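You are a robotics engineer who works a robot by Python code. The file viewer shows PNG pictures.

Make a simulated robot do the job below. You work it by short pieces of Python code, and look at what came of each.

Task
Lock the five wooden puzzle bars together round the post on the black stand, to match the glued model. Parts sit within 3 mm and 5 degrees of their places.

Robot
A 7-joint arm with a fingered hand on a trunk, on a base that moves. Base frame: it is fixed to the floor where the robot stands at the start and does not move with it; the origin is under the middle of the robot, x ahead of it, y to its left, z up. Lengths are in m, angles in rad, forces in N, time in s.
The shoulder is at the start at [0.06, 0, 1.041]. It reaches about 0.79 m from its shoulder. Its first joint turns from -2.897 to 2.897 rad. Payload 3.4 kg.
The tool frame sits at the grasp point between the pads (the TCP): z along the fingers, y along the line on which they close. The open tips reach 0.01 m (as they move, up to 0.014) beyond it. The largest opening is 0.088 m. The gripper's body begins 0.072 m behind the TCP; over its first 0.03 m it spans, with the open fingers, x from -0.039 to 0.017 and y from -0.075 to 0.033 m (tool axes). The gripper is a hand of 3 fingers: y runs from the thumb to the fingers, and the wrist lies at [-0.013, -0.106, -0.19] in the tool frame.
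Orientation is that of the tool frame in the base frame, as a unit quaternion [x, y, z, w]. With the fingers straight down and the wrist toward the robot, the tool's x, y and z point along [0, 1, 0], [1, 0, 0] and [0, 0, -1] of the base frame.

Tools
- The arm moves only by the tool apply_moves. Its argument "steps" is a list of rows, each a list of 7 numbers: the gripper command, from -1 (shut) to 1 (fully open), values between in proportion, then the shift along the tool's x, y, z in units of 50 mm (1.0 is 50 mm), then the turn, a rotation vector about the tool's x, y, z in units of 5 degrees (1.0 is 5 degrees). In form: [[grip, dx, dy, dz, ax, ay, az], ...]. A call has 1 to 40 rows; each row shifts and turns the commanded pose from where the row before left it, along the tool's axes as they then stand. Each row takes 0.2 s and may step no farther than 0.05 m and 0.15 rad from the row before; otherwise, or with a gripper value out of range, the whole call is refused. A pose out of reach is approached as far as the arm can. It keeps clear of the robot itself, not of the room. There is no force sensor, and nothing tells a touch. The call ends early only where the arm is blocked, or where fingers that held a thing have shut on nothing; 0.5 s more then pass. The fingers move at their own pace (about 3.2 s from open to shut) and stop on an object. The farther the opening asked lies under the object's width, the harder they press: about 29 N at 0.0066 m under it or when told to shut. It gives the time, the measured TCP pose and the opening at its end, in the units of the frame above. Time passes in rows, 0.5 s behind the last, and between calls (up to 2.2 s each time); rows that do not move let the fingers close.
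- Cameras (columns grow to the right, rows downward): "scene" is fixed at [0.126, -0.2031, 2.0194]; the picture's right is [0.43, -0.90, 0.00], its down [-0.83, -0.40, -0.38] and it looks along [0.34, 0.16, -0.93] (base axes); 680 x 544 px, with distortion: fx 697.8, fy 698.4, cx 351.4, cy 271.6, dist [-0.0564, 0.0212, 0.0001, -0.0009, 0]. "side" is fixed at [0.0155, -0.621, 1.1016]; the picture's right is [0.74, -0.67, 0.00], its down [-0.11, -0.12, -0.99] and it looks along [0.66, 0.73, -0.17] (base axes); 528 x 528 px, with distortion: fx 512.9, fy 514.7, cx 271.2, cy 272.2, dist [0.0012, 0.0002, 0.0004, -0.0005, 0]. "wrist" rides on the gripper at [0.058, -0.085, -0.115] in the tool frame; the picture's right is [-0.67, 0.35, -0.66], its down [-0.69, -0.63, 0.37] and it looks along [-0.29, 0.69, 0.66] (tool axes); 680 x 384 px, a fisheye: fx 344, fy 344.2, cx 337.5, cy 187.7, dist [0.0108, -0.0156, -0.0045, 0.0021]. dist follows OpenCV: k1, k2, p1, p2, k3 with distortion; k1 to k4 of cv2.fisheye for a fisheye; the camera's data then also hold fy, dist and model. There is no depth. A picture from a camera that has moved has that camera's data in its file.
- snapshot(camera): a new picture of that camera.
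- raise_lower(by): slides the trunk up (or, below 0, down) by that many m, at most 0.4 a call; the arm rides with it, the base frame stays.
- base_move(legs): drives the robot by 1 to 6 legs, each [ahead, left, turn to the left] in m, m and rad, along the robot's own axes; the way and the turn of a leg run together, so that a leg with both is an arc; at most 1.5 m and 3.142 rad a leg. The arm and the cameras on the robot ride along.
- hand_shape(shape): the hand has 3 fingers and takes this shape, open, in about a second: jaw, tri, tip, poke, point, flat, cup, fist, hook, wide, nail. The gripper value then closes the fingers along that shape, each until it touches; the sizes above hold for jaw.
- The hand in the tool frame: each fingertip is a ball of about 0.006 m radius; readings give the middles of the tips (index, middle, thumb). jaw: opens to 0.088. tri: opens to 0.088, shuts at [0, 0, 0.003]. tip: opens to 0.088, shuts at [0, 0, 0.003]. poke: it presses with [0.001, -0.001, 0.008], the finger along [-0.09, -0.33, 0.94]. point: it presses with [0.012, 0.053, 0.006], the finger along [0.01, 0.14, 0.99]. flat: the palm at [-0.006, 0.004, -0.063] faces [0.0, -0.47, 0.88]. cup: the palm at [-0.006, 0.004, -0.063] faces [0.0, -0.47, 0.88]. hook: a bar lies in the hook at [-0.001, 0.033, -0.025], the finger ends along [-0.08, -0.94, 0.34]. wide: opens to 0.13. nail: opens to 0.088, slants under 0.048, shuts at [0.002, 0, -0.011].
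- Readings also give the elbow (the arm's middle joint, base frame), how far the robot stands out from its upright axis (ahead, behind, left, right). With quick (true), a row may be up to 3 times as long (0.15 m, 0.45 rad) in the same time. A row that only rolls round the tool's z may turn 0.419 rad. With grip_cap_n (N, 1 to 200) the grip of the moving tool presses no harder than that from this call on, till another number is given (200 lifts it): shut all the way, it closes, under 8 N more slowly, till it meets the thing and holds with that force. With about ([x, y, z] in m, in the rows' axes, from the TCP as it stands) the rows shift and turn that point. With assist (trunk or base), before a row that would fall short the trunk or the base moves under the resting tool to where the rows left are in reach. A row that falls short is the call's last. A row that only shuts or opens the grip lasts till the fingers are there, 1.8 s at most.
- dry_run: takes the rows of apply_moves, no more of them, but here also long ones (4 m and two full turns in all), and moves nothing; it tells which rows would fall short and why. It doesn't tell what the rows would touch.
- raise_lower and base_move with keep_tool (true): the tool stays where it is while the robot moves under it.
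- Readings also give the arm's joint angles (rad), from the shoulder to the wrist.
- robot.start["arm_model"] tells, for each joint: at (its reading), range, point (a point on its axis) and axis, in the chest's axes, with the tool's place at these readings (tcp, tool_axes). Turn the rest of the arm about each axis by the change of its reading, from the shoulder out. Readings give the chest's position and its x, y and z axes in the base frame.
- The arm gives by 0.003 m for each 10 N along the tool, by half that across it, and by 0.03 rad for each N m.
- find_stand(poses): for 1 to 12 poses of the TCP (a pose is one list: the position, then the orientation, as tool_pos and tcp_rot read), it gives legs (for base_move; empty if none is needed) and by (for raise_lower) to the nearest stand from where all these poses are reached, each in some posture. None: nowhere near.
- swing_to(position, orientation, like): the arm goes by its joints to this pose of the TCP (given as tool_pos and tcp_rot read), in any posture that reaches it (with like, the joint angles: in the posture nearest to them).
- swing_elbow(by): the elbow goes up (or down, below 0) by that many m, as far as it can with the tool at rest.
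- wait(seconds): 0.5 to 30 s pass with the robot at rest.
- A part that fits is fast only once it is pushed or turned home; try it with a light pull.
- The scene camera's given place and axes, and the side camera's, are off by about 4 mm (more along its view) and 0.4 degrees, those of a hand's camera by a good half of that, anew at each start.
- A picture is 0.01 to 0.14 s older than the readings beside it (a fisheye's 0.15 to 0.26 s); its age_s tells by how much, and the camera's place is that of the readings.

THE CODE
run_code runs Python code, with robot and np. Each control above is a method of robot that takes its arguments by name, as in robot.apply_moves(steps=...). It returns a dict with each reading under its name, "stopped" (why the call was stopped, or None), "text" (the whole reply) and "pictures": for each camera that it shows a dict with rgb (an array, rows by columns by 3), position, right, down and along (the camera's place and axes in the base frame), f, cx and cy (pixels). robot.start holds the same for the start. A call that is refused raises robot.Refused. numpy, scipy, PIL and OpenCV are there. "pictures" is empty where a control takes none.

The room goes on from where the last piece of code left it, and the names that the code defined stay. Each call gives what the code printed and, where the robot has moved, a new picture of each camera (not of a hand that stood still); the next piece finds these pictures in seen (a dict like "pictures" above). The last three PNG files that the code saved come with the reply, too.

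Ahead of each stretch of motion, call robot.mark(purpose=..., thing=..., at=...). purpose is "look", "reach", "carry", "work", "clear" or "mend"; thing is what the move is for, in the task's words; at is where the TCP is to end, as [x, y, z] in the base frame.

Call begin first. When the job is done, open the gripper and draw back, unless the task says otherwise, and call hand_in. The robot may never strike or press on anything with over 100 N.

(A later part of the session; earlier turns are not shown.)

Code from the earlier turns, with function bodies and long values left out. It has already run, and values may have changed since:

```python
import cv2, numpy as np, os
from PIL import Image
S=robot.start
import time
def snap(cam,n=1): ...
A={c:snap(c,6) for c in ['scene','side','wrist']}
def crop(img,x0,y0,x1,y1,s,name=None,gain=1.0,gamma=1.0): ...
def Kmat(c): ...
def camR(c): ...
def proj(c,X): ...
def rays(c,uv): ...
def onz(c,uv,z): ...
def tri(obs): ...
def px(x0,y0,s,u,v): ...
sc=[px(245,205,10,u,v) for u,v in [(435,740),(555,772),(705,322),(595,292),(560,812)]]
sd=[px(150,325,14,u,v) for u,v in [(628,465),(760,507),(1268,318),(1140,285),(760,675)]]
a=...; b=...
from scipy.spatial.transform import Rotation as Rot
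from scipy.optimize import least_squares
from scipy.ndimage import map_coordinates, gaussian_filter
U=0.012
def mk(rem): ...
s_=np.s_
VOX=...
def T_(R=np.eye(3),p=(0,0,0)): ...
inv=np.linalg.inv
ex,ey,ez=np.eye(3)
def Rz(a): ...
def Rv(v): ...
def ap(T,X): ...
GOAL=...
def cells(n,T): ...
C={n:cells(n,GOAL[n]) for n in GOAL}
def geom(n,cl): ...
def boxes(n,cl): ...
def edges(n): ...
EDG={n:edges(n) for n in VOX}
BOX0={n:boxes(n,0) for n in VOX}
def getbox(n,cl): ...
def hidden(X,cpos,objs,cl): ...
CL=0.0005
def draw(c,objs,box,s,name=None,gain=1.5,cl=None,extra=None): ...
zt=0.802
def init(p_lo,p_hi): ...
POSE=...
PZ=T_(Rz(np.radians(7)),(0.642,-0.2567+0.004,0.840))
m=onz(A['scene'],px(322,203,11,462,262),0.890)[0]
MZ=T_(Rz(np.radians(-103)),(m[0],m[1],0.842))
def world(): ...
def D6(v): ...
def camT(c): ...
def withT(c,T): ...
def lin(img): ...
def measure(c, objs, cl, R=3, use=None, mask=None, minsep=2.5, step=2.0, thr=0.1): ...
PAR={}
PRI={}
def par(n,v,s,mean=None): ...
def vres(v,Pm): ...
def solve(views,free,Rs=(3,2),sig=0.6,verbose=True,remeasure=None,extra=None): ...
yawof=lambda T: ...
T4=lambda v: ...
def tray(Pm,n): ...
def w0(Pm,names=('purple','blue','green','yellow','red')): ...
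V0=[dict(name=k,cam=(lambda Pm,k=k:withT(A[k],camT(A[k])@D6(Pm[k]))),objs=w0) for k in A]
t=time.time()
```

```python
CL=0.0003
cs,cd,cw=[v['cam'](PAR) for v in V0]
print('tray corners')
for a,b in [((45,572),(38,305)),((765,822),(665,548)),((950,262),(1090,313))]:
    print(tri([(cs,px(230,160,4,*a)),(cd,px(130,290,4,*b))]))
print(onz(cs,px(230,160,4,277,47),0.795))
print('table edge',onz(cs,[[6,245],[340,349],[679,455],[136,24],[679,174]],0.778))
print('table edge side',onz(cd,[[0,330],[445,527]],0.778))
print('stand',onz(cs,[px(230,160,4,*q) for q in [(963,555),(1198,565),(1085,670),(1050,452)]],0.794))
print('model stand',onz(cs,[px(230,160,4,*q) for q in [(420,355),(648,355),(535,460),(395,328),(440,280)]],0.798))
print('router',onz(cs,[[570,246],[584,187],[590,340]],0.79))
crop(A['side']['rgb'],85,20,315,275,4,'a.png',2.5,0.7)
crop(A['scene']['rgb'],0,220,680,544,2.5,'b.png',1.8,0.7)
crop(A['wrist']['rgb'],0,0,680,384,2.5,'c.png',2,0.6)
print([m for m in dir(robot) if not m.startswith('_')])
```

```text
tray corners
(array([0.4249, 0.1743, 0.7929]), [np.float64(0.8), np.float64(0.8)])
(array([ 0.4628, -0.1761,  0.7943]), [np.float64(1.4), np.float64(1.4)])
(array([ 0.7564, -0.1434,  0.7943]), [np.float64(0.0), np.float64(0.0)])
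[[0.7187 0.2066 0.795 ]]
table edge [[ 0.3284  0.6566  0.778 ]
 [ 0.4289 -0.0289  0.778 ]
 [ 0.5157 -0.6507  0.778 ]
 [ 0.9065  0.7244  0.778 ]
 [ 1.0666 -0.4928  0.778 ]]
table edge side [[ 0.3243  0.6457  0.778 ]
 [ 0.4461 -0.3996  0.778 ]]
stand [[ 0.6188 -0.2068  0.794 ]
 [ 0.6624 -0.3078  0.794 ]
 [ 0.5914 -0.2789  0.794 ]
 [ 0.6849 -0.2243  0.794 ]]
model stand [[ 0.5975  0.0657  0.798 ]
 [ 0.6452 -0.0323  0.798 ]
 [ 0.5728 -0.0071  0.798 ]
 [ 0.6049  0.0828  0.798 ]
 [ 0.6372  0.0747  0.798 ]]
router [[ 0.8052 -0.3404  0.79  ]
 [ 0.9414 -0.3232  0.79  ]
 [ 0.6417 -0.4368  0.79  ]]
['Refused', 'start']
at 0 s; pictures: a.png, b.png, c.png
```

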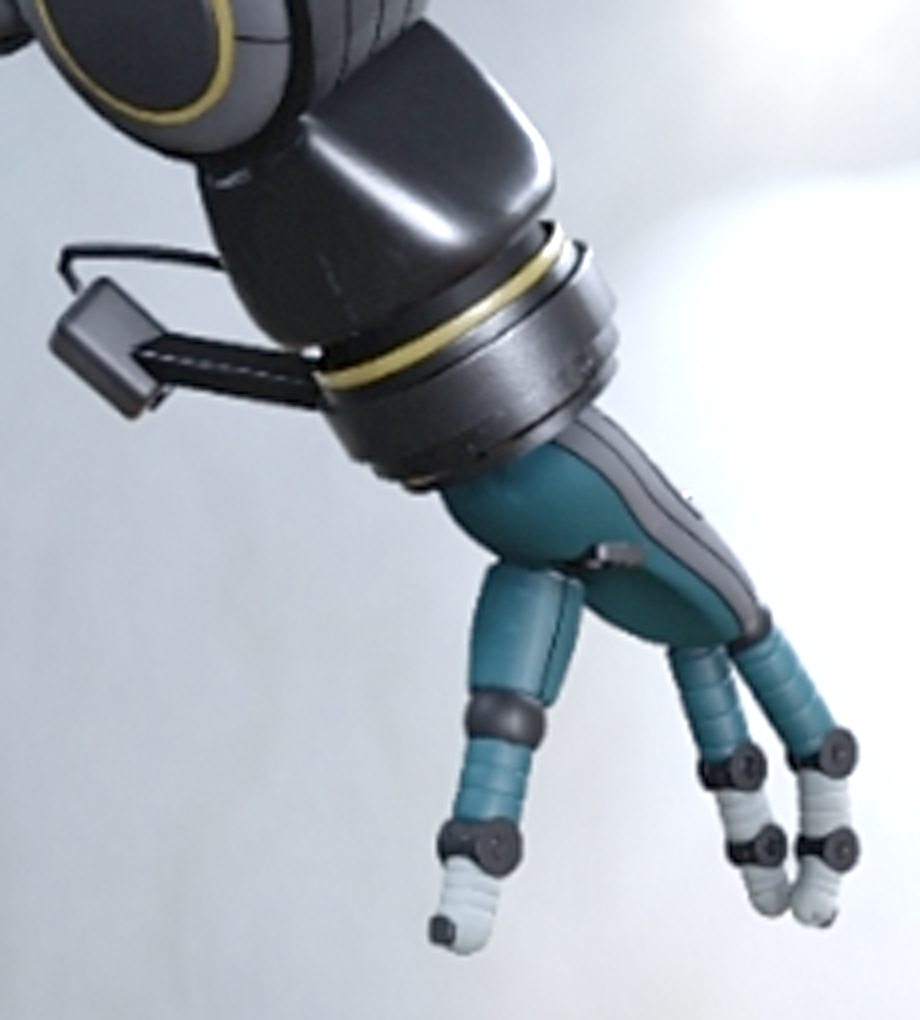

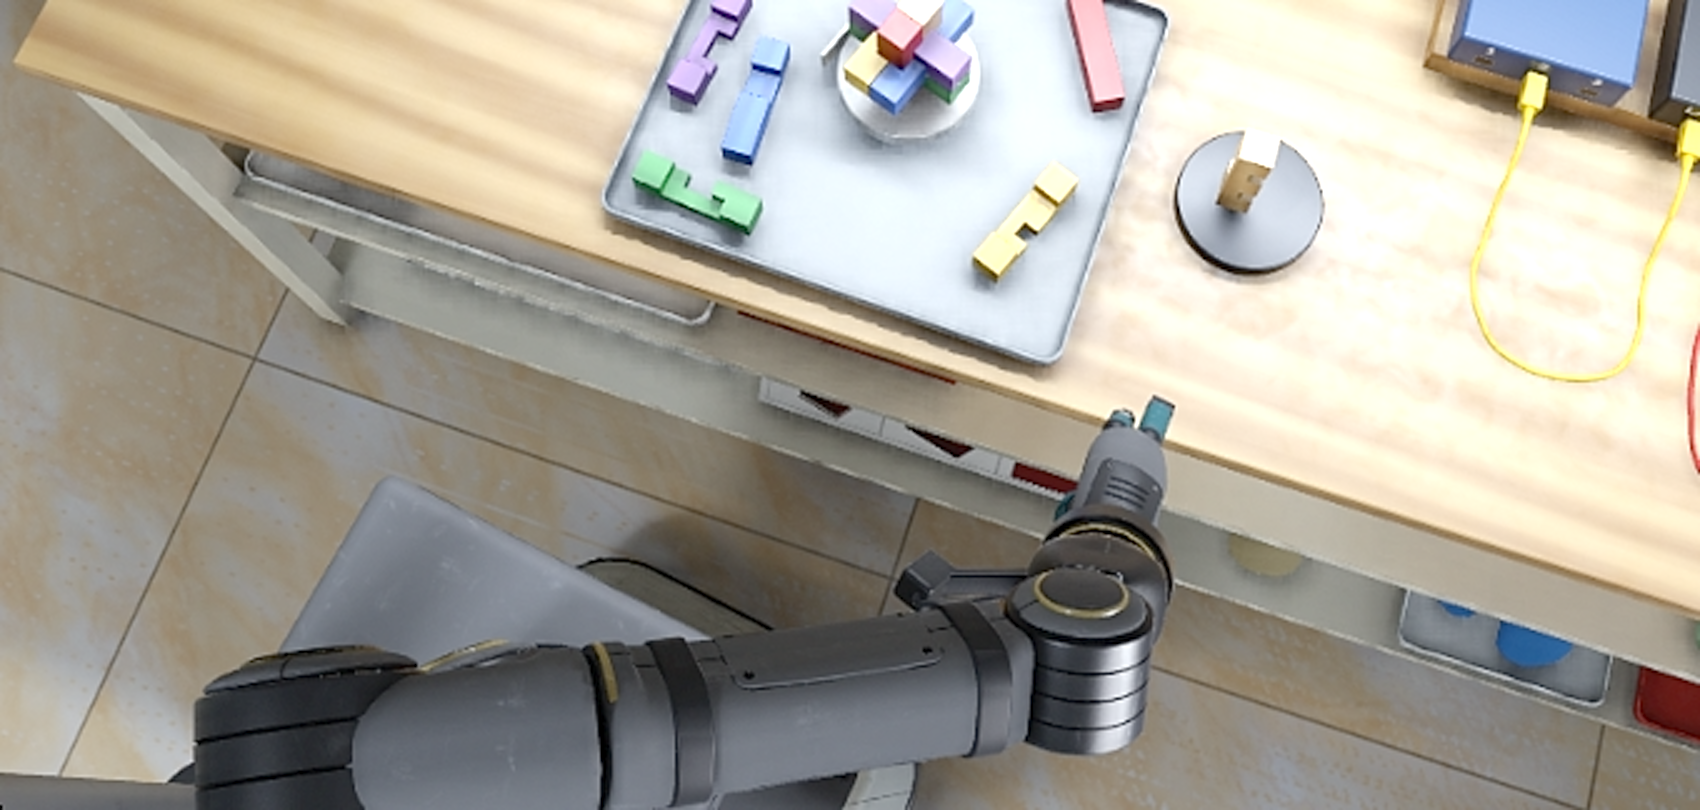

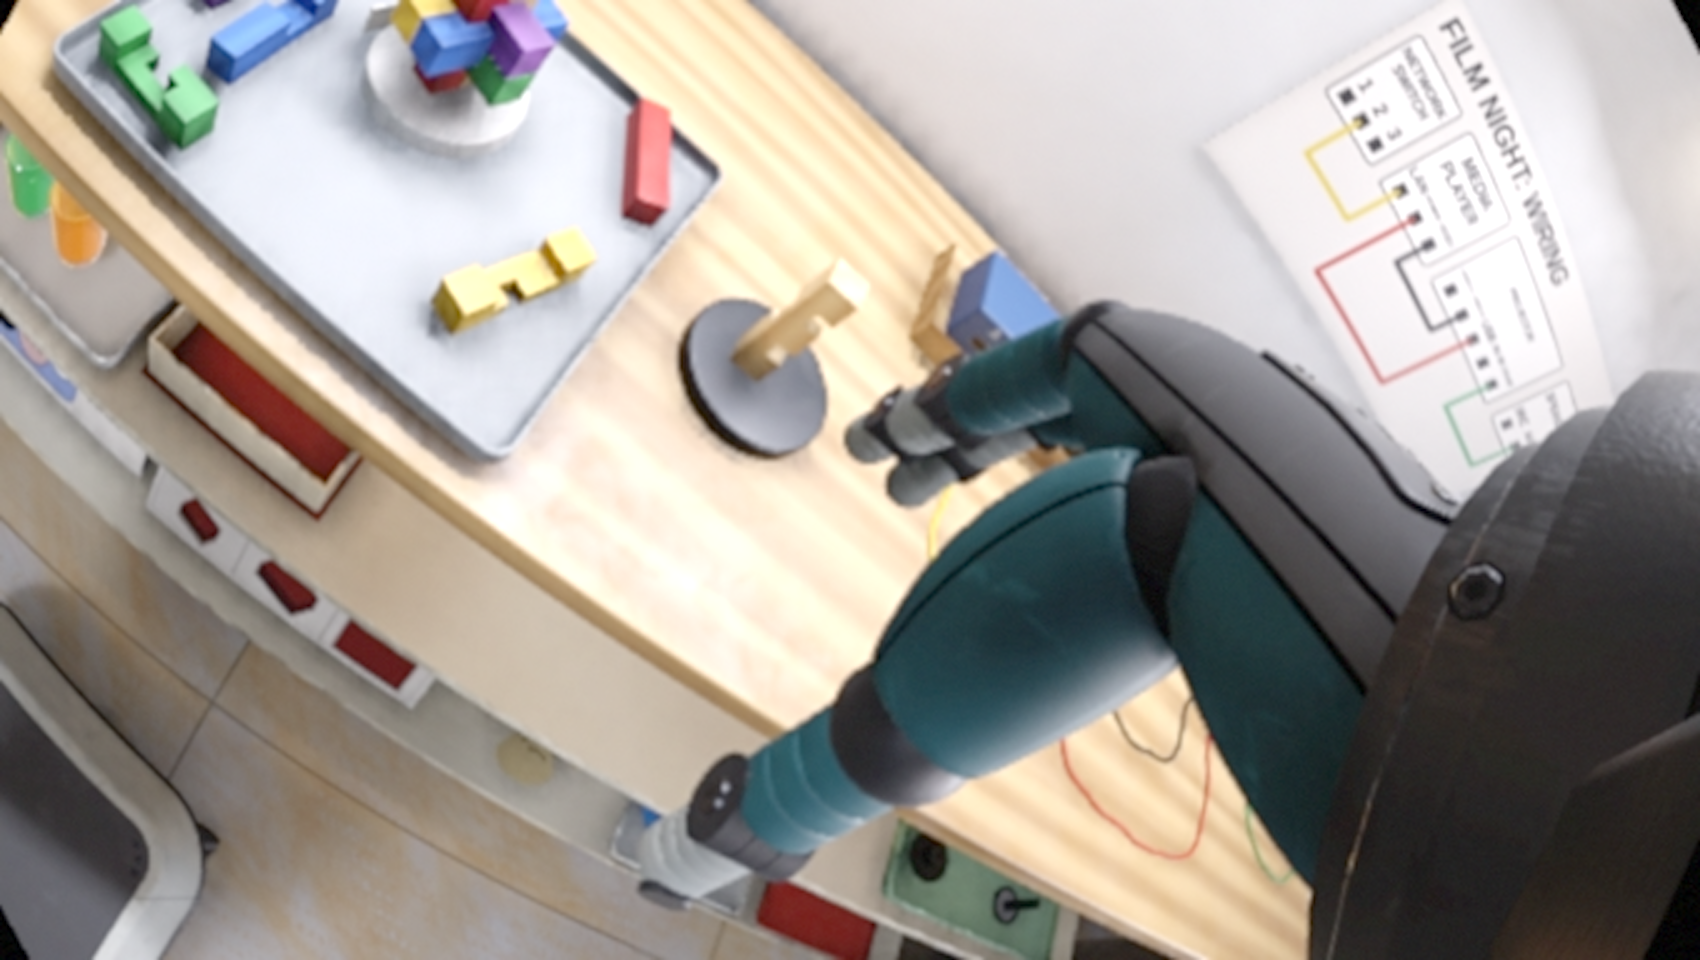

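```python
def toolT(r): return T_(Rot.from_quat(r['tcp_rot']).as_matrix(),r['tool_pos'])
T0=toolT(S); TC=inv(T0)@camT(A['wrist']); print(TC)
print(S['tool_pos'],S['tcp_rot'],S['joint angles'])
for n,a,b in [('ttip',(462,930),(672,858)),('tIP',(482,845),(750,818)),('tMCP',(505,718),(900,735)),('tbase',(530,590),(1120,570)),('itip',(768,893),(868,438)),('iDIP',(756,847),(890,422)),('iPIP',(732,767),(950,400)),('iMCP',(685,625),(1105,345)),('mtip',(815,903),(912,482))]:
    X,e=tri([(cd,px(85,20,4,*a)),(cw,px(0,0,2.5,*b))]); print(n,ap(inv(T0),X),e)
def onplane(c,uv,T,k,val):
    o=ap(inv(T),c['position']); d=rays(c,uv)@T[:3,:3]; t=(val-o[k])/d[:,k]; return o+d*t[:,None]
print(onplane(cd,[px(85,20,4,*q) for q in [(828,848),(822,755),(748,625),(670,648),(600,612),(520,565),(445,495)]],T0,0,-0.014))
AM=S['arm_model']; Q0=np.array(AM['at']); QR=np.array(AM['range']); JP=np.array(AM['point']); JA=np.array(AM['axis']); JA/=np.linalg.norm(JA,axis=1)[:,None]
TT0=T_(np.array(AM['tool_axes']).T,AM['tcp'])
def rod(a,t):
    K=np.array([[0,-a[2],a[1]],[a[2],0,-a[0]],[-a[1],a[0],0]]); return np.eye(3)+np.sin(t)*K+(1-np.cos(t))*K@K
def fk(q):
    T=np.eye(4); ps=[];axs=[]
    for i in range(7):
        ps.append(ap(T,JP[i])); axs.append(T[:3,:3]@JA[i]); R=rod(JA[i],q[i]-Q0[i]); T=T@T_(R,JP[i]-R@JP[i])
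    return T@TT0,np.array(ps),np.array(axs)
def ik(Tg,q,n=60,center=0.0):
    q=q.copy(); mid=QR.mean(1); hw=(QR[:,1]-QR[:,0])/2
    for it in range(n):
        T,ps,axs=fk(q); e=np.r_[Tg[:3,3]-T[:3,3],0.25*Rot.from_matrix(Tg[:3,:3]@T[:3,:3].T).as_rotvec()]
        if np.linalg.norm(e)<1e-4 and (center==0 or it>n-8): break
        J=np.vstack([np.cross(axs,T[:3,3]-ps).T,0.25*axs.T]); Ji=J.T@inv(J@J.T+1e-4*np.eye(6)); dq=Ji@e
        if center and it<n-10: dq+=(np.eye(7)-Ji@J)@(-center*((q-mid)/hw)**5)
        q=np.clip(q+dq*min(1,0.3/abs(dq).max()),QR[:,0],QR[:,1])
    return q,np.linalg.norm(e)
def cap(a,b,r0,r1=None):
    a=np.array(a,float);b=np.array(b,float); r1=r0 if r1 is None else r1; m=int(np.linalg.norm(b-a)/(0.5*min(r0,r1)))+2; s=np.linspace(0,1,m)[:,None]
    return np.c_[a+s*(b-a),r0+s*(r1-r0)]
W7=np.array([-0.013,-0.106,-0.19]); A7=np.array([0,0.6,0.8])
def ring(s,R,r):
    th=np.linspace(0,2*np.pi,16,endpoint=False); return np.c_[W7+s*A7+(R-r)*(np.cos(th)[:,None]*ex+np.sin(th)[:,None]*np.array([0,.8,-.6])),np.full(16,r)]
def hand(gap):
    h=gap/2+0.006; k=(0.05-h)
    F=[cap([0,-h,.002],[0,-h+.002-.15*k,-.016],.006,.008),cap([0,-h+.002-.15*k,-.016],[0,-.043+.4*k,-.044],.008,.009),cap([0,-.043+.4*k,-.05],[0,-.036,-.075],.012,.013),
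       cap([.005,h,.002],[.008,h,-.012],.006,.007),cap([.008,h,-.012],[.011,.042-.5*k,-.033],.007,.008),cap([.011,.042-.5*k,-.033],[.009,.022,-.066],.008),
       cap([-.009,h,.003],[-.013,h,-.012],.006,.007),cap([-.013,h,-.012],[-.016,.046-.5*k,-.035],.007,.008),cap([-.016,.046-.5*k,-.035],[-.014,.022,-.068],.008)]
    for x in (.004,-.008,-.02): F.append(cap([x,.016,-.071],[x,-.04,-.098],.013,.016))
    F+=[ring(.09,.036,.01),ring(.075,.039,.01),ring(.05,.044,.012),ring(.03,.044,.012),np.r_[W7,.058][None],cap([.058,-.09,-.12],[.062,-.1,-.13],.017),cap([.058,-.09,-.12],W7+.075*A7,.007)]
    return np.vstack(F)
def drawS(c,Sp,T,box,s,gain=2):
    x0,y0,x1,y1=box; im=np.ascontiguousarray(crop(c['rgb'],x0,y0,x1,y1,s,None,gain,0.7)); X=ap(T,Sp[:,:3]); uv=(proj(c,X)-[x0,y0]+.5)*s-.5
    for q,x,r in zip(uv,X,Sp[:,3]): cv2.circle(im,(int(q[0]),int(q[1])),int(s*c['f']*r/np.linalg.norm(x-c['position'])),(255,60,60),1,cv2.LINE_AA)
    return im
Image.fromarray(drawS(cd,hand(.088),T0,(65,0,315,275),4)).save('a.png')
Image.fromarray(drawS(cs,hand(.088),T0,(340,360,500,540),5)).save('b.png')
```

```text
[[-0.6695 -0.6861 -0.2848  0.0575]
 [ 0.3478 -0.6283  0.6959 -0.0832]
 [-0.6564  0.3668  0.6593 -0.1141]
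 [ 0.      0.      0.      1.    ]]
[0.326, -0.2361, 1.048] [0.708, 0.707, 0.0, 0.0] [0.689, -0.173, -0.281, 2.059, 0.597, 0.946, -1.255]
ttip [ 0.0001 -0.0458  0.0042] [np.float64(0.0), np.float64(0.0)]
tIP [ 0.0009 -0.0398 -0.0143] [np.float64(0.5), np.float64(0.5)]
tMCP [ 0.0029 -0.0315 -0.0423] [np.float64(0.7), np.float64(0.7)]
tbase [ 0.0067 -0.0202 -0.0721] [np.float64(0.5), np.float64(0.5)]
itip [0.0053 0.053  0.0033] [np.float64(0.0), np.float64(0.0)]
iDIP [ 0.0071  0.0497 -0.008 ] [np.float64(0.8), np.float64(0.8)]
iPIP [ 0.0078  0.042  -0.0285] [np.float64(1.0), np.float64(1.0)]
iMCP [ 0.0088  0.0282 -0.0647] [np.float64(0.2), np.float64(0.2)]
mtip [-0.0101  0.0552  0.0048] [np.float64(0.1), np.float64(0.1)]
[[-0.014   0.0558 -0.0094]
 [-0.014   0.0535 -0.0327]
 [-0.014   0.0285 -0.0642]
 [-0.014   0.0041 -0.0586]
 [-0.014  -0.0164 -0.0664]
 [-0.014  -0.0382 -0.0759]
 [-0.014  -0.0572 -0.0896]]
at 0 s; pictures: a.png, b.png
```

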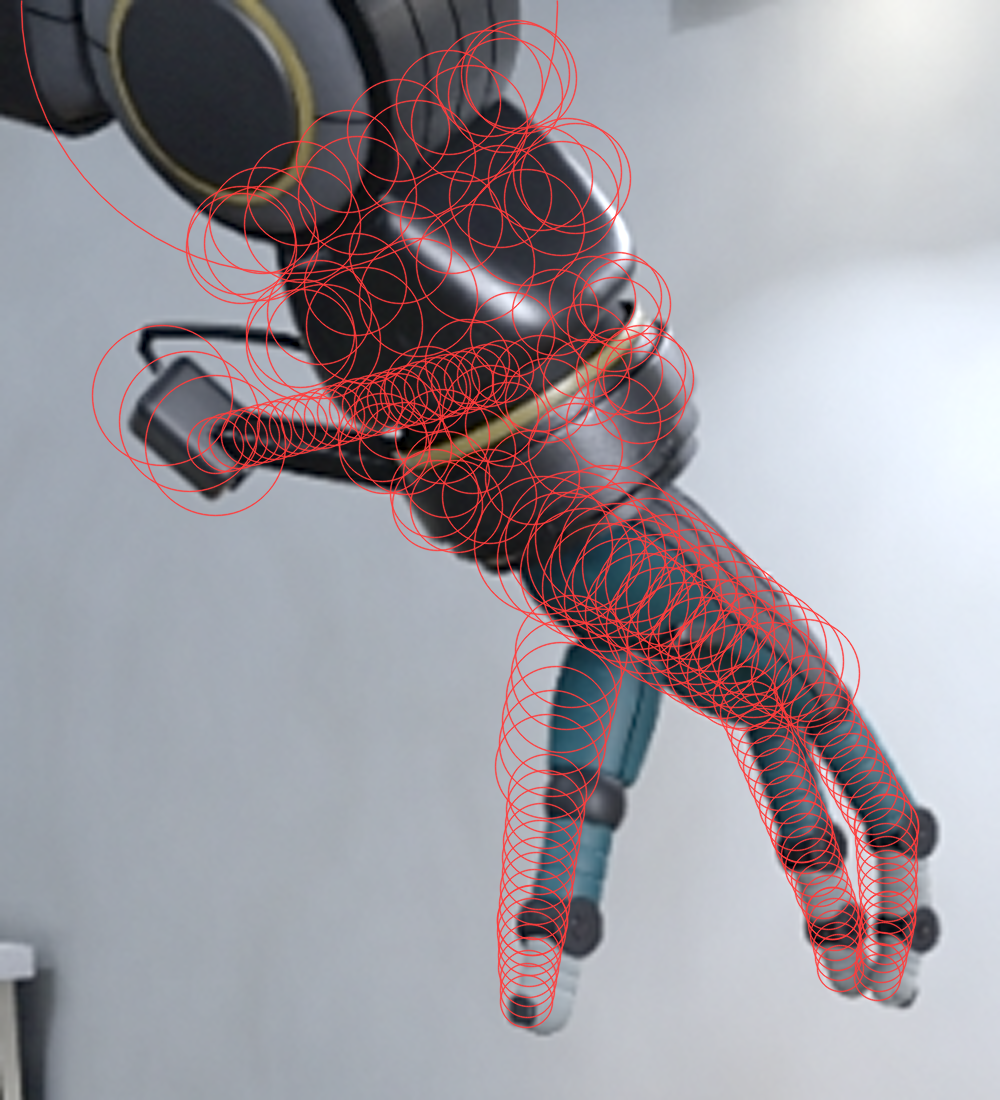

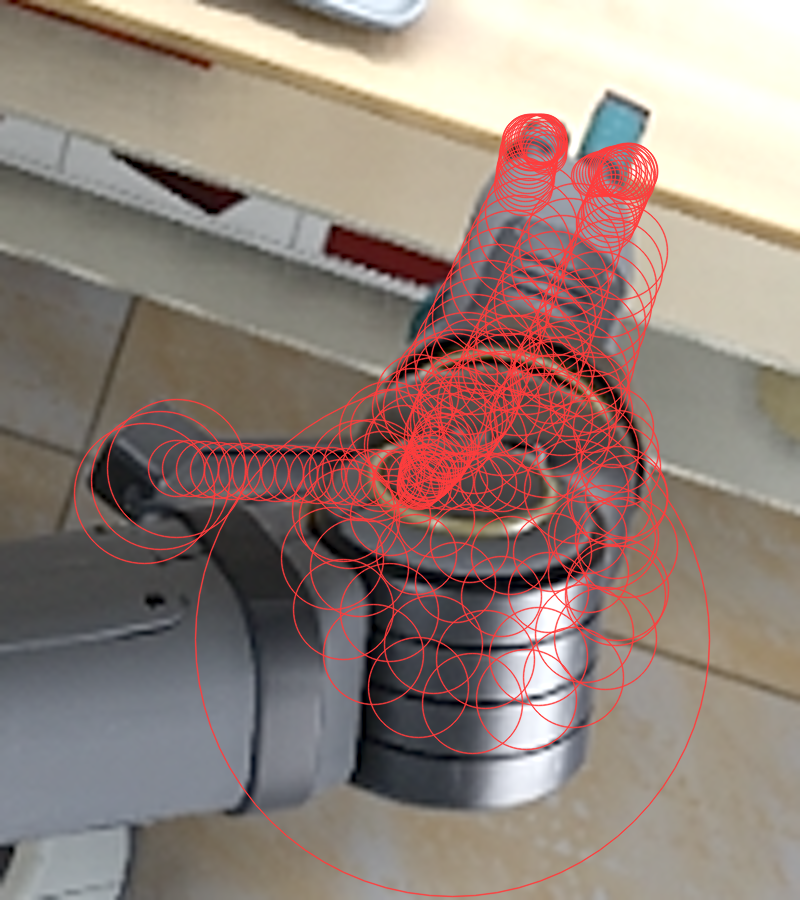

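```python
def hand(gap):
    h=gap/2+0.006; k=(0.05-h)
    tI=[.001,-.044+.75*k,-.016]; tM=[.003,-.0355+.3*k,-.044]; iD=[.007,.046-.75*k,-.010]; iP=[.009,.039-.3*k,-.030]; mD=[-.013,.052-.8*k,-.010]; mP=[-.014,.049-.38*k,-.031]
    F=[cap([0,-h,.002],tI,.006,.007),cap(tI,tM,.008,.009),cap(np.array(tM)-[0,0,.006],[.006,-.024,-.074],.011,.013),
       cap([.005,h,.002],iD,.006,.0065),cap(iD,iP,.0065,.008),cap(iP,[.009,.024,-.066],.008),
       cap([-.009,h,.003],mD,.006,.0065),cap(mD,mP,.0065,.008),cap(mP,[-.014,.024,-.066],.008)]
    for x in (.004,-.006,-.014): F.append(cap([x,.016,-.071],[x,-.04,-.095],.013,.016))
    F+=[ring(.09,.036,.01),ring(.075,.039,.01),ring(.05,.044,.012),ring(.03,.044,.012),np.r_[W7,.055][None],cap([.058,-.088,-.118],[.062,-.096,-.126],.015),cap([.058,-.09,-.12],W7+.085*A7,.007)]
    return np.vstack(F)
CP=np.array([-0.002,0,0.003])
def grip(e,yv,up,t,a=0.036,off=(0,0,0),rx=0):
    t=np.radians(t); z=-up*np.cos(t)-e*ex*np.sin(t); R=np.c_[np.cross(yv,z),yv,z]@Rv([np.radians(rx),0,0])
    return T_(R,e*a*ex+np.array(off)-R@CP)
PZ=T4(PAR['PZ'])
def best(Tw,base,seeds):
    Tg=inv(T_(Rz(base[2]),(base[0],base[1],base[3])))@Tw; out=(-9,None)
    for q in seeds:
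        q,e=ik(Tg,q,45,0.3)
        m=np.minimum(q-QR[:,0],QR[:,1]-q).min() if e<1e-3 else -e
        if m>out[0]: out=(m,q)
    return out
seeds=[Q0,np.array([0,.7,0,1.2,1.5,1.2,0]),np.array([0,.7,0,1.2,-1.5,1.2,-1.5]),np.array([0,.7,0,1.2,0,1.2,1.5])]
cand={'green-':('green',grip(-1,-ey,ez,20)),'green+':('green',grip(1,-ey,ez,15)),'yel70':('yellow',grip(-1,-ey,ez,70)),'blue60':('blue',grip(-1,-ey,ez,60)),'blue+15':('blue',grip(1,-ey,ez,15)),'red55':('red',grip(-1,-ey,ez,55))}
t=time.time()
for base in [(0,0,0,1.041),(.13,-.1,.14,1.041),(.145,-.2,.14,1.1),(.16,-.3,.14,1.1),(.17,-.4,.14,1.1)]:
    print(base)
    for k,(n,G) in cand.items():
        a=best(tray(PAR,n)@G,base,seeds); b=best(PZ@GOAL[n]@G,base,seeds); print('  ',k,'%.2f %.2f'%(a[0],b[0]),np.round(a[1],1),np.round(b[1],1))
print(time.time()-t)
print(tri([(cs,[155,412]),(cd,[42,415])]))
```

```text
(0, 0, 0, 1.041)
   green- 0.31 1.10 [-0.5  0.6 -0.5  2.3  2.2  0.6 -1.9] [ 0.   1.  -0.5  1.4 -0.2  0.3  1.6]
   green+ 0.51 -0.07 [-0.7  0.6 -0.2  2.1 -1.5  0.4  1.9] [ 0.1  1.3 -0.3  0.5 -0.4  1.2  1.3]
   yel70 0.52 -0.20 [-0.6  1.1 -0.4  2.  -1.8  0.9 -1.7] [ 0.6  1.4 -0.4  0.5  0.9  1.9  0.4]
   blue60 0.53 1.03 [-0.9  0.9 -0.3  2.  -1.8  0.9 -2.1] [ 0.1  1.  -0.1  1.3 -1.5  0.5 -1.1]
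   blue+15 -0.02 0.74 [-0.5  1.4 -0.2  0.5 -0.3  1.6  1.7] [ 0.7  1.3 -0.1  0.8  1.2  0.9  1.3]
   red55 0.99 1.20 [ 0.5  1.1  0.2  1.5 -0.3 -0.5  1.1] [ 0.4  0.9  0.   1.3 -0.8  0.2 -0. ]
(0.13, -0.1, 0.14, 1.041)
   green- -0.05 0.42 [-1.7  0.9 -1.1  2.6  2.6  0.8 -1.4] [ 0.5  0.5  0.2  2.1  1.5 -0.5 -0.3]
   green+ 0.40 0.93 [-0.9  0.5  0.   2.2 -1.3  0.7  2. ] [-0.2  1.1 -0.8  1.2  0.   1.1  1.3]
   yel70 0.23 -0.07 [-0.7  1.  -0.2  2.3 -1.5  1.1 -1.6] [ 0.7  1.5 -0.4  0.4  0.8  1.9  0.4]
   blue60 0.46 0.53 [-0.8  0.9  0.2  2.1  1.6 -1.3  1.1] [-0.1  0.7 -0.2  2.  -1.7  0.7 -0.5]
   blue+15 0.52 0.72 [-0.7  1.2 -0.4  1.  -0.1  1.5  1.9] [ 1.5  1.   0.7  1.9 -2.1 -0.4 -2.3]
   red55 0.38 0.46 [-0.   0.8 -0.3  2.2 -0.  -1.   1.4] [ 0.8  0.4  0.4  2.1 -2.2  0.4  1.4]
(0.145, -0.2, 0.14, 1.1)
   green- 0.19 0.37 [-2.   1.5 -1.   2.4  2.6  0.7 -0.7] [-0.2  0.6 -0.2  2.2  1.6 -0.5  0.1]
   green+ 0.84 0.92 [-1.1  0.9 -0.   1.7 -1.1  0.8  2. ] [-0.2  1.1 -0.4  1.2 -0.3  1.1  1.7]
   yel70 0.61 -0.02 [-0.9  1.2 -0.   2.  -1.2  1.2 -1.8] [0.6 1.8 0.  0.  0.5 2.  0.6]
   blue60 0.70 0.66 [-1.1  1.2  0.1  1.6 -1.3  1.3 -2.2] [-0.3  0.9 -0.1  1.9 -1.6  0.8 -0.4]
   blue+15 -0.02 0.49 [-0.8  1.6 -0.6  0.4  0.2  1.7  2. ] [ 1.3  1.   0.6  2.1  2.   0.4 -0.1]
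   red55 0.47 0.37 [-0.6  1.1 -0.4  2.1  0.4 -0.9  1.6] [ 0.2  0.5  0.1  2.2 -2.2  0.5  1.8]
(0.16, -0.3, 0.14, 1.1)
   green- 0.48 0.41 [-2.   1.4 -1.1  2.1  2.3  0.4 -0.3] [-0.3  0.6 -0.1  2.2  1.8 -0.7  0. ]
   green+ 0.91 0.80 [-1.1  1.2  0.   1.2 -0.9  1.   1.7] [-0.6  1.2 -0.7  1.2  0.1  1.2  1.6]
   yel70 0.61 0.42 [-1.   1.3 -0.   1.6 -1.   1.4 -2. ] [0.7 1.4 0.5 0.9 0.1 1.6 0.7]
   blue60 0.47 0.82 [-1.2  1.4  0.1  1.  -1.2  1.5 -2.5] [-0.3  1.   0.2  1.7 -1.5  1.1 -0.5]
   blue+15 -0.08 0.29 [-0.9  1.6 -0.6  0.3  0.3  1.8  2.2] [ 0.5  0.8  0.1  2.3  2.5  0.8 -0. ]
   red55 0.55 0.39 [-1.1  1.2 -0.6  2.   0.8 -0.7  1.6] [ 0.5  0.7  0.8  2.2  1.1 -1.  -1.6]
(0.17, -0.4, 0.14, 1.1)
   green- 0.89 0.59 [-1.4  1.  -0.4  1.7  1.7 -0.3 -0.3] [-0.3  0.7  0.2  2.   2.  -1.   0. ]
   green+ -0.03 0.58 [-1.4  1.6 -0.9  0.4  0.3  1.3  1.3] [-0.7  1.3 -0.7  0.9  0.1  1.4  1.7]
   yel70 0.40 0.68 [-1.2  1.5 -0.1  1.1 -0.8  1.6 -2.2] [0.7 1.3 0.6 1.2 0.1 1.3 0.9]
   blue60 -0.04 0.84 [-1.4  1.7 -0.4  0.5  2.6 -1.5  0.3] [-0.6  1.1  0.1  1.4 -1.1  1.2 -0.6]
   blue+15 -0.14 0.23 [-0.9  1.7 -0.6  0.1  0.4  1.9  2.3] [ 1.2  1.4  0.9  2.3  0.1 -0.8  1.7]
   red55 0.78 0.55 [-1.1  1.2 -0.4  1.8 -1.9  0.6 -2. ] [-0.8  0.6 -0.4  2.  -1.3  0.6  1.5]
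2.3328592777252197
(array([0.2235, 0.2116, 0.7463]), [np.float64(44.8), np.float64(44.8)])
at 0 s; pictures: none, as the robot has not moved
```

```python
from scipy.spatial.transform import Slerp
from scipy.ndimage import gaussian_filter1d
def rv(R): return Rot.from_matrix(R).as_rotvec()
def path(Ts,v=0.035,w=0.12,rnd=0.6,ramp=2):
    # rounded, eased path through the poses; v, w: top speed per row
    v=np.broadcast_to(v,len(Ts)-1)
    d=[max(np.linalg.norm(b[:3,3]-a[:3,3])/vv,np.linalg.norm(rv(a[:3,:3].T@b[:3,:3]))/w,1e-3) for a,b,vv in zip(Ts[:-1],Ts[1:],v)]
    s=np.r_[0,np.cumsum(d)]; u=np.linspace(0,s[-1],801)
    Pp=np.c_[[np.interp(u,s,[T[k,3] for T in Ts]) for k in range(3)]].T
    Qq=Slerp(s,Rot.from_matrix([T[:3,:3] for T in Ts]))(u).as_quat()
    for i in range(1,len(Qq)):
        if Qq[i]@Qq[i-1]<0: Qq[i]*=-1
    X=np.c_[Pp,Qq]
    if len(Ts)>2 and rnd>0:
        Xp=np.vstack([2*X[0]-X[:0:-1],X,2*X[-1]-X[-2::-1]]); X=gaussian_filter1d(Xp,min(rnd/(u[1]-u[0]),150),axis=0)[800:1601]
    n=int(np.ceil(s[-1]))
    while True:
        i=np.arange(n); sp=np.minimum(1,np.minimum(i+1,n-i)/(ramp+1))
        if sp.sum()>=s[-1]-1e-9: break
        n+=1
    uu=np.cumsum(sp)/sp.sum()*s[-1]; Y=np.c_[[np.interp(uu,u,X[:,k]) for k in range(7)]].T
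    return [Ts[0]]+[T_(Rot.from_quat(y[3:]).as_matrix(),y[:3]) for y in Y]
def torows(Pt,g):
    g=np.broadcast_to(g,len(Pt)-1); out=[]
    for a,b,gg in zip(Pt[:-1],Pt[1:],g):
        D=inv(a)@b; out.append([float(gg)]+list(map(float,D[:3,3]/0.05))+list(map(float,rv(D[:3,:3])/np.radians(5))))
    return out
gv=lambda gap:gap/0.044-1
def up(T,dz,dx=0,dy=0): return T_(np.eye(3),(dx,dy,dz))@T
def back(T,d): return T@T_(np.eye(3),(0,0,-d))
def chest(r):
    u,s,vt=np.linalg.svd(np.array(r['chest axes']).T); return T_(u@vt,r['chest position'])
def sim(Pt,q,Tb,every=3,c=0.1):
    q=np.array(q,float)
    for i,T in enumerate(Pt):
        q,e=ik(inv(Tb)@T,q,16,c)
        if i%every==0 or i==len(Pt)-1: print(i,np.round(q,2),round(e,4))
    return q
GG=grip(1,-ey,ez,15,off=(0,0,0.002))
Tg=tray(PAR,'green')@GG
Pt=path([T0,up(Tg,0.11,-0.01,-0.03),up(Tg,0.05)])
print(len(Pt)); sim(Pt,Q0,chest(S))
print(robot.dry_run(steps=torows(Pt,gv(0.036))))
```

```text
17
0 [ 0.69 -0.18 -0.28  2.06  0.6   0.95 -1.26] 0.0
3 [ 0.62 -0.31 -0.14  2.26  0.55  0.75 -1.11] 0.0
6 [ 0.57 -0.38  0.19  2.44  0.48  0.48 -0.79] 0.0
9 [ 0.79 -0.33  0.81  2.44  0.25  0.29 -0.22] 0.0
12 [ 1.38 -0.47  1.68  2.26  0.13  0.27  0.22] 0.0
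15 [ 1.62 -0.72  2.05  2.1   0.3   0.23  0.28] 0.0
16 [ 1.64 -0.76  2.08  2.08  0.34  0.22  0.28] 0.0
{'stopped': None, 'text': 'every row is in reach\nfingertips at the last pose, as now bent (base frame): [[0.513, 0.161, 0.844], [0.514, 0.148, 0.847], [0.414, 0.153, 0.846]]', 'every row is in reach': '', 'fingertips at the last pose, as now bent (base frame)': [[0.513, 0.161, 0.844], [0.514, 0.148, 0.847], [0.414, 0.153, 0.846]], 'pictures': {}}
at 0 s; pictures: scene, wrist, side
```

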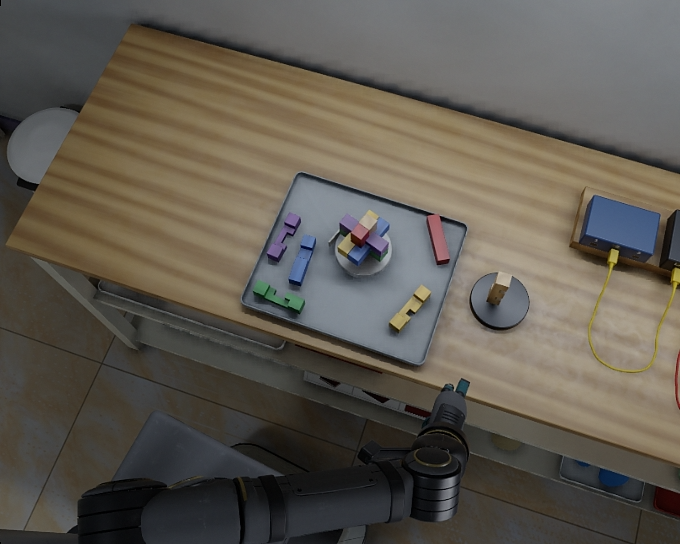

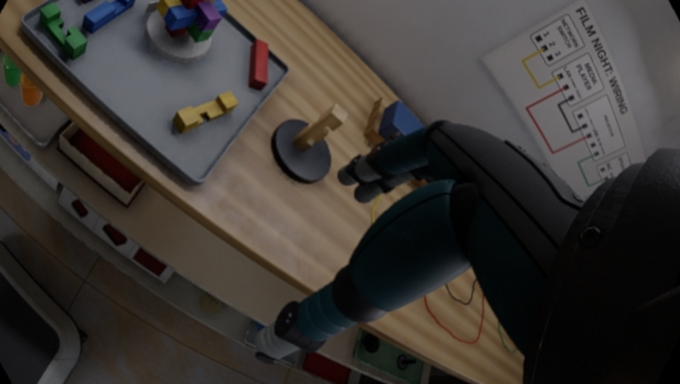

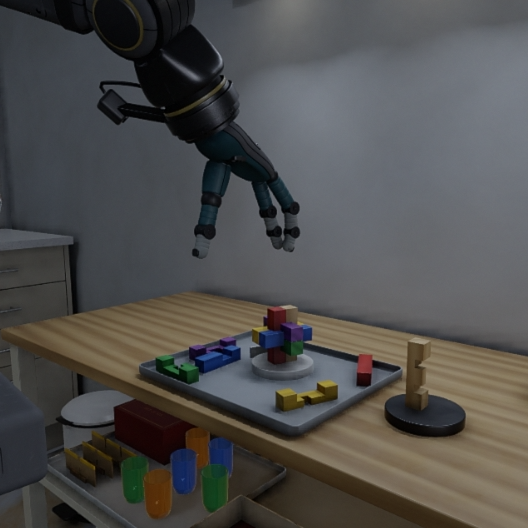

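```python
quat=lambda T:list(map(float,Rot.from_matrix(T[:3,:3]).as_quat()))
pos=lambda T:list(map(float,T[:3,3]))
LOG=[]
def show(r):
    print({k:r[k] for k in ['stopped','t','tool_pos','tcp_rot','finger_gap','fingertips','joint angles','elbow','robot x, y, heading','chest position'] if k in r})
Tpre=up(Tg,0.07)
robot.mark(purpose='reach',thing='green puzzle bar',at=pos(Tg))
r=robot.swing_to(position=pos(Tpre),orientation=quat(Tpre),like=[-0.7,0.45,-0.2,2.1,-1.0,0.45,1.4]); LOG.append(r)
print(r['text']); print(Tpre, quat(Tpre))
B1={c:snap(c,4 if c=='wrist' else 1) for c in ['wrist','side','scene']}
print(inv(Tpre)@camT(B1['wrist'])); print(inv(toolT(r))@camT(B1['wrist'])); print(chest(r)@fk(np.array(r['joint angles']))[0])
```

```text
t: 3.2
tool_pos: [0.4632, 0.1573, 0.867]
tcp_rot: [0.688, 0.714, -0.091, 0.094]
finger_gap: 0.0879
shape: jaw
fingertips: [[0.0049, 0.0489, 0.0022], [-0.0091, 0.0498, 0.0034], [-0.0009, -0.0497, 0.0015]]
joint angles: [-0.792, 0.382, -0.246, 2.077, -1.119, 0.471, 1.428]
elbow: [0.1541, 0.0824, 1.2711]
trunk travel left (down, up): [-0.514, 0.076]
robot x, y, heading: [0.0016, 0.0013, 0.0]
stands out: [0.527, 0.245, 0.263, 0.237]
chest position: [-0.0005, 0.0012, 1.0414]
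chest axes: [[1.0, 0.0, 0.0003], [0.0, 1.0, -0.0009], [-0.0003, 0.0009, 1.0]]
[[-0.0377  0.9992  0.0101  0.4637]
 [ 0.9652  0.039  -0.2586  0.1553]
 [-0.2588  0.     -0.9659  0.8679]
 [ 0.      0.      0.      1.    ]] [0.6872456811112203, 0.7146021878909335, -0.09047761037444314, 0.09407916281725891]
[[-0.6703 -0.685  -0.2855  0.0586]
 [ 0.3483 -0.6301  0.694  -0.0849]
 [-0.6553  0.3657  0.661  -0.1143]
 [ 0.      0.      0.      1.    ]]
[[-0.67   -0.6859 -0.2839  0.0562]
 [ 0.3488 -0.6285  0.6952 -0.0847]
 [-0.6553  0.3668  0.6604 -0.1146]
 [ 0.      0.      0.      1.    ]]
[[-0.0365  0.9993  0.009   0.4637]
 [ 0.9652  0.0376 -0.2587  0.1567]
 [-0.2588 -0.0008 -0.9659  0.8677]
 [ 0.      0.      0.      1.    ]]
at 3 s; pictures: scene, wrist, side
```

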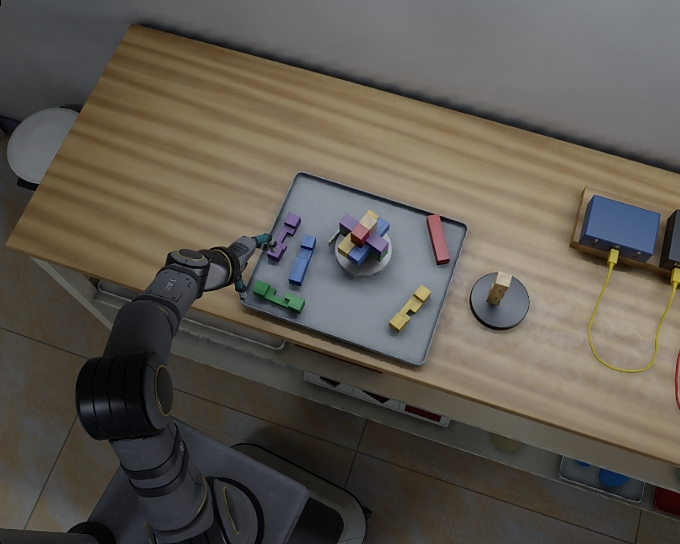

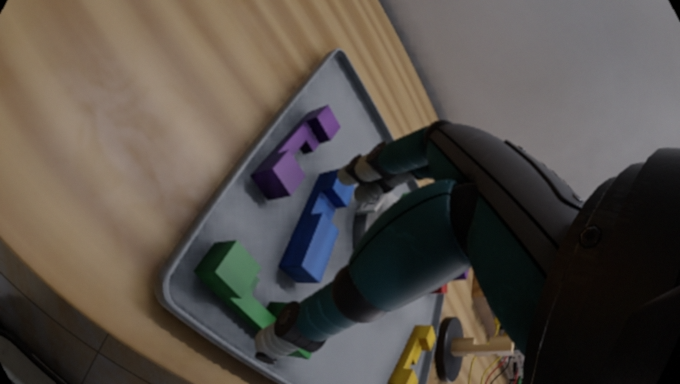

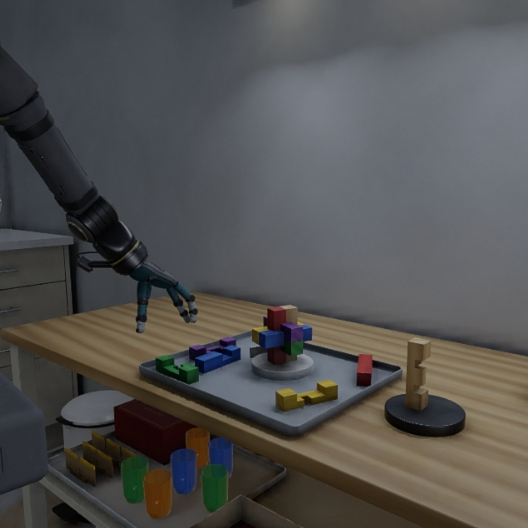

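```python
TC=T_(Rot.from_matrix([TC[:3,:3],(inv(Tpre)@camT(B1['wrist']))[:3,:3],(inv(toolT(r))@camT(B1['wrist']))[:3,:3]]).mean().as_matrix(),(0.058,-0.085,-0.1148))
def toolof(c): return camT(c)@inv(TC)
def handmask(c,Tt,gap,pad=0.002,wrist=False):
    Sp=hand(gap); 
    if wrist: Sp=Sp[(Sp[:,0]<0.03)&(Sp[:,2]>-0.11)]
    m=np.zeros(c['rgb'].shape[:2],np.uint8); X=ap(Tt,Sp[:,:3]); uv=proj(c,X)
    for q,x,rr in zip(uv,X,Sp[:,3]):
        if abs(q).max()<3000: cv2.circle(m,(int(round(q[0])),int(round(q[1]))),int(c['f']*(rr+pad)/np.linalg.norm(x-c['position']))+1,1,-1)
    if wrist: m[:,540:]=1
    return m>0
def wview(name,c,objs,gap,use=None,noise=(.0004,.0012),mask=None):
    par('n_'+name,np.zeros(6),[noise[0]]*3+[noise[1]]*3)
    cam=lambda Pm:withT(c,toolof(c)@D6(Pm['n_'+name])@TC@D6(Pm['wrist']))
    return dict(name=name,cam=cam,objs=objs,use=use,minsep=4,thr=0.06,step=3.0,mask=handmask(cam(PAR),toolof(c),gap,wrist=True) if mask is None else mask)
TIPS=np.array(S['fingertips']); TUV=np.array([px(0,0,2.5,*q) for q in [(868,438),(912,482),(672,858)]])
def tipres(Pm): return (proj(withT(A['wrist'],TC@D6(Pm['wrist'])),TIPS)-TUV).ravel()/3.0
V0[2]=wview('w0',A['wrist'],w0,.088)
v1=wview('w1',B1['wrist'],w0,.088,use=[0,1,2,3,5])
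print(tipres(PAR)*3)
solve([v1],['n_w1','wrist'],Rs=(10,6,3),verbose=False,extra=tipres)
PAR['n_w1']=PAR['n_w1']*1; wsave=PAR['wrist'].copy(); PAR['wrist']=np.array([.1,0,-.2,-1.3,.4,.1])/1000
solve([V0[2]],['n_w0'],Rs=(2,),verbose=False); PAR['wrist']=wsave/2
FREE=['scene','side','wrist','zb','PZ','MZ','cl']+list(POSE)+['n_w0','n_w1']
solve(V0+[v1],FREE,Rs=(30,6),remeasure=[],extra=tipres,verbose=False)
solve(V0+[v1],FREE,Rs=(2,1.5),extra=tipres); print(tipres(PAR)*3)
draw(v1['cam'](PAR),w0(PAR),(180,90,530,384),4,'a.png',2.2,extra=ap(toolof(B1['wrist'])@D6(PAR['n_w1']),TIPS))
```

```text
[ 0.5528  3.22   -1.3395  2.924   3.5924  6.2206]
scene 348 med|e| 0.15; side 525 med|e| 0.14; w0 307 med|e| 0.14; w1 476 med|e| 0.15; 
scene [-1.3  2.5  5.2 -4.4 -3.1 -7.8] +- [2.4 2.4 2.5 1.9 2.  1.8]
side [ 2.4 -0.8  3.   1.9 -1.  -1.2] +- [1.8 1.6 1.5 1.3 2.  1.1]
wrist [ 0.7  1.7 -0.9 -0.6 -0.6 -4.8] +- [0.7 0.8 1.7 1.6 1.3 1.3]
zb [795.3] +- [1.2]
PZ [ 636.4 -256.3  843.5  144.5] +- [ 1.3  1.1  1.2 13.3]
MZ [  616.1    16.    847.1 -1773.6] +- [1.2 1.1 1.3 3.8]
cl [0.2 0.3 0.3] +- [0.  0.1 0.1]
purple [571.4 163.   24.7] +- [1.3 1.2 2.8]
blue [544.5 108.7 174.8] +- [1.2 1.1 3.1]
green [ 459.6  113.4 1616. ] +- [1.2 1.1 3.1]
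yellow [ 546.  -114.  -233.9] +- [1.2 1.  4.6]
red [ 697.5 -103.6  633.2] +- [1.3 1.2 6.5]
n_w0 [-0.  -0.4  0.   0.9  0.2 -0.5] +- [0.4 0.4 0.4 1.  1.  1. ]
n_w1 [-0.   0.4 -0.1 -0.7 -0.6 -0. ] +- [0.4 0.4 0.4 1.1 1.  1. ]
[-0.1929  0.4667 -2.1876  0.2757  1.6567  1.3964]
at 3 s; pictures: a.png
```

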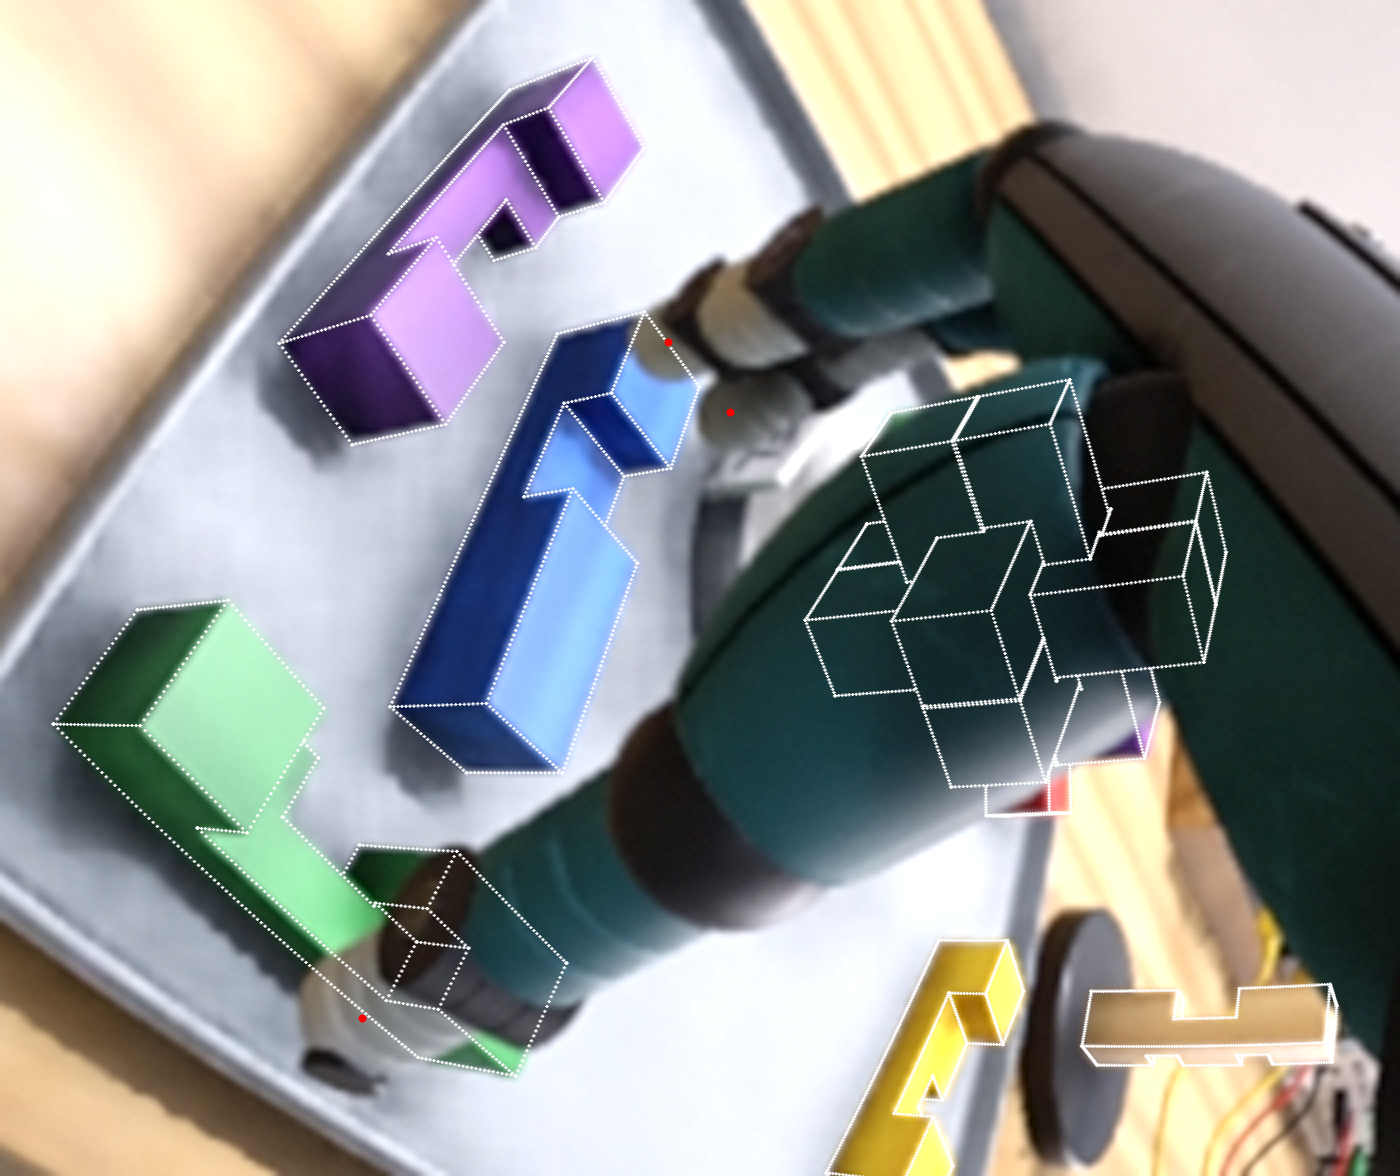

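```python
class Track(dict):
    def __getitem__(s,k): s.used.add(k); return dict.__getitem__(s,k)
def solve(views,free,Rs=(3,2),sig=0.6,verbose=True,remeasure=None,extra=None,iters=6,quiet=()):
    sz=[len(PAR[n]) for n in free]; off=np.r_[0,np.cumsum(sz)]; N=off[-1]
    def jac(fn):
        tk=Track(PAR); tk.used=set(); e=fn(tk); J=np.zeros((len(e),N))
        for i,n in enumerate(free):
            if n in tk.used:
                for j in range(sz[i]):
                    Pm=dict(PAR); Pm[n]=PAR[n].copy(); Pm[n][j]+=1e-6; J[:,off[i]+j]=(fn(Pm)-e)/1e-6
        return e,J
    for R in Rs:
        for v in (views if remeasure is None else remeasure):
            v['M']=measure(v['cam'](PAR),v['objs'](PAR),CL,R,use=v.get('use'),mask=v.get('mask'),minsep=v.get('minsep',2.5),step=v.get('step',2.0),thr=v.get('thr',0.1))
        k=max(0.35,R/5); vs=[v for v in views if len(v['M'])]
        for outer in range(2):
            L=[jac(lambda Pm:vres(v,Pm)) for v in vs]; X=jac(extra) if extra else None
            x0=np.concatenate([PAR[n]-PRI[n][0] for n in free]); pw=np.concatenate([PRI[n][1] for n in free])**-2.; dx=np.zeros(N)
            for it in range(iters):
                H=np.diag(pw); g=pw*x0
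                if X: H=H+X[1].T@X[1]; g=g+X[1].T@X[0]
                for v,(e,J) in zip(vs,L):
                    kk=k*(3 if it==0 and outer==0 else 1); w=(v['M'][:,11]/v.get('sig',sig))**2/(1+((e+J@dx)/kk)**2); H=H+J.T@(w[:,None]*J); g=g+J.T@(w*e)
                dx=-np.linalg.solve(H,g)
            for i,n in enumerate(free): PAR[n]=PAR[n]+dx[off[i]:off[i+1]]
    global COV; COV=(inv(H),free,off); sd=np.sqrt(np.diag(COV[0]))
    if verbose:
        for v in views: e=vres(v,PAR) if len(v['M']) else []; print(v['name'],len(e),'%.2f'%(np.median(abs(e)) if len(e) else -1),end='; ')
        print()
        for i,n in enumerate(free):
            if n not in quiet: print(n,np.round(PAR[n]*1000,2),'+-',np.round(sd[off[i]:off[i+1]]*1000,1))
solve(V0+[v1],FREE,Rs=(2,1.5,1.5),extra=tipres); print(tipres(PAR)*3)
def fixcam(k,c): return lambda Pm:withT(c,camT(A[k])@D6(Pm[k]))
Tt=toolof(B1['wrist'])
a=draw(fixcam('side',B1['side'])(PAR),[],(120,270,220,350),8,None,2.5,extra=ap(Tt,TIPS))
b=draw(fixcam('side',A['side'])(PAR),[],(185,190,310,270),8,None,2.5,extra=ap(toolof(A['wrist']),TIPS))
Image.fromarray(np.hstack([a,b])).save('a.png')
c1=v1['cam'](PAR)
print(onz(c1,[[165,303],[200,330],[260,369],[162,280],[200,217]],PAR['zb'][0]+0.001))
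print(onz(c1,[[174,297],[205,324],[262,362]],PAR['zb'][0]-0.012))
crop(c1['rgb'],150,220,330,384,6,'b.png',2)
```

```text
scene 348 0.15; side 525 0.14; w0 307 0.14; w1 476 0.14; 
scene [-1.36  2.57  5.16 -4.35 -3.12 -7.86] +- [2.4 2.4 2.5 1.9 2.  1.8]
side [ 2.44 -0.79  2.93  1.92 -0.93 -1.24] +- [1.8 1.6 1.5 1.3 1.9 1.1]
wrist [ 0.66  1.65 -0.89 -0.58 -0.55 -4.79] +- [0.7 0.8 1.7 1.6 1.2 1.2]
zb [795.27] +- [1.2]
PZ [ 636.4  -256.36  843.5   146.38] +- [ 1.3  1.1  1.2 12.6]
MZ [  616.11    16.02   847.11 -1773.5 ] +- [1.2 1.1 1.3 3.7]
cl [0.23 0.34 0.33] +- [0.  0.1 0.1]
purple [571.46 162.99  24.76] +- [1.2 1.1 2.7]
blue [544.52 108.72 174.83] +- [1.2 1.1 3. ]
green [ 459.57  113.34 1615.94] +- [1.2 1.1 3.1]
yellow [ 546.05 -114.   -233.87] +- [1.2 1.  4.5]
red [ 697.54 -103.59  633.11] +- [1.3 1.2 6.1]
n_w0 [-0.01 -0.41  0.05  0.9   0.16 -0.5 ] +- [0.4 0.4 0.4 1.  1.  1. ]
n_w1 [-0.01  0.42 -0.08 -0.66 -0.59 -0.02] +- [0.4 0.4 0.4 1.1 1.  1. ]
[-0.2025  0.4668 -2.1957  0.276   1.6451  1.4117]
[[0.4161 0.1669 0.7963]
 [0.4188 0.1409 0.7963]
 [0.4251 0.0893 0.7963]
 [0.4238 0.1761 0.7963]
 [0.4655 0.1831 0.7963]]
[[0.4258 0.1594 0.7833]
 [0.4273 0.133  0.7833]
 [0.434  0.0794 0.7833]]
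at 3 s; pictures: a.png, b.png
```

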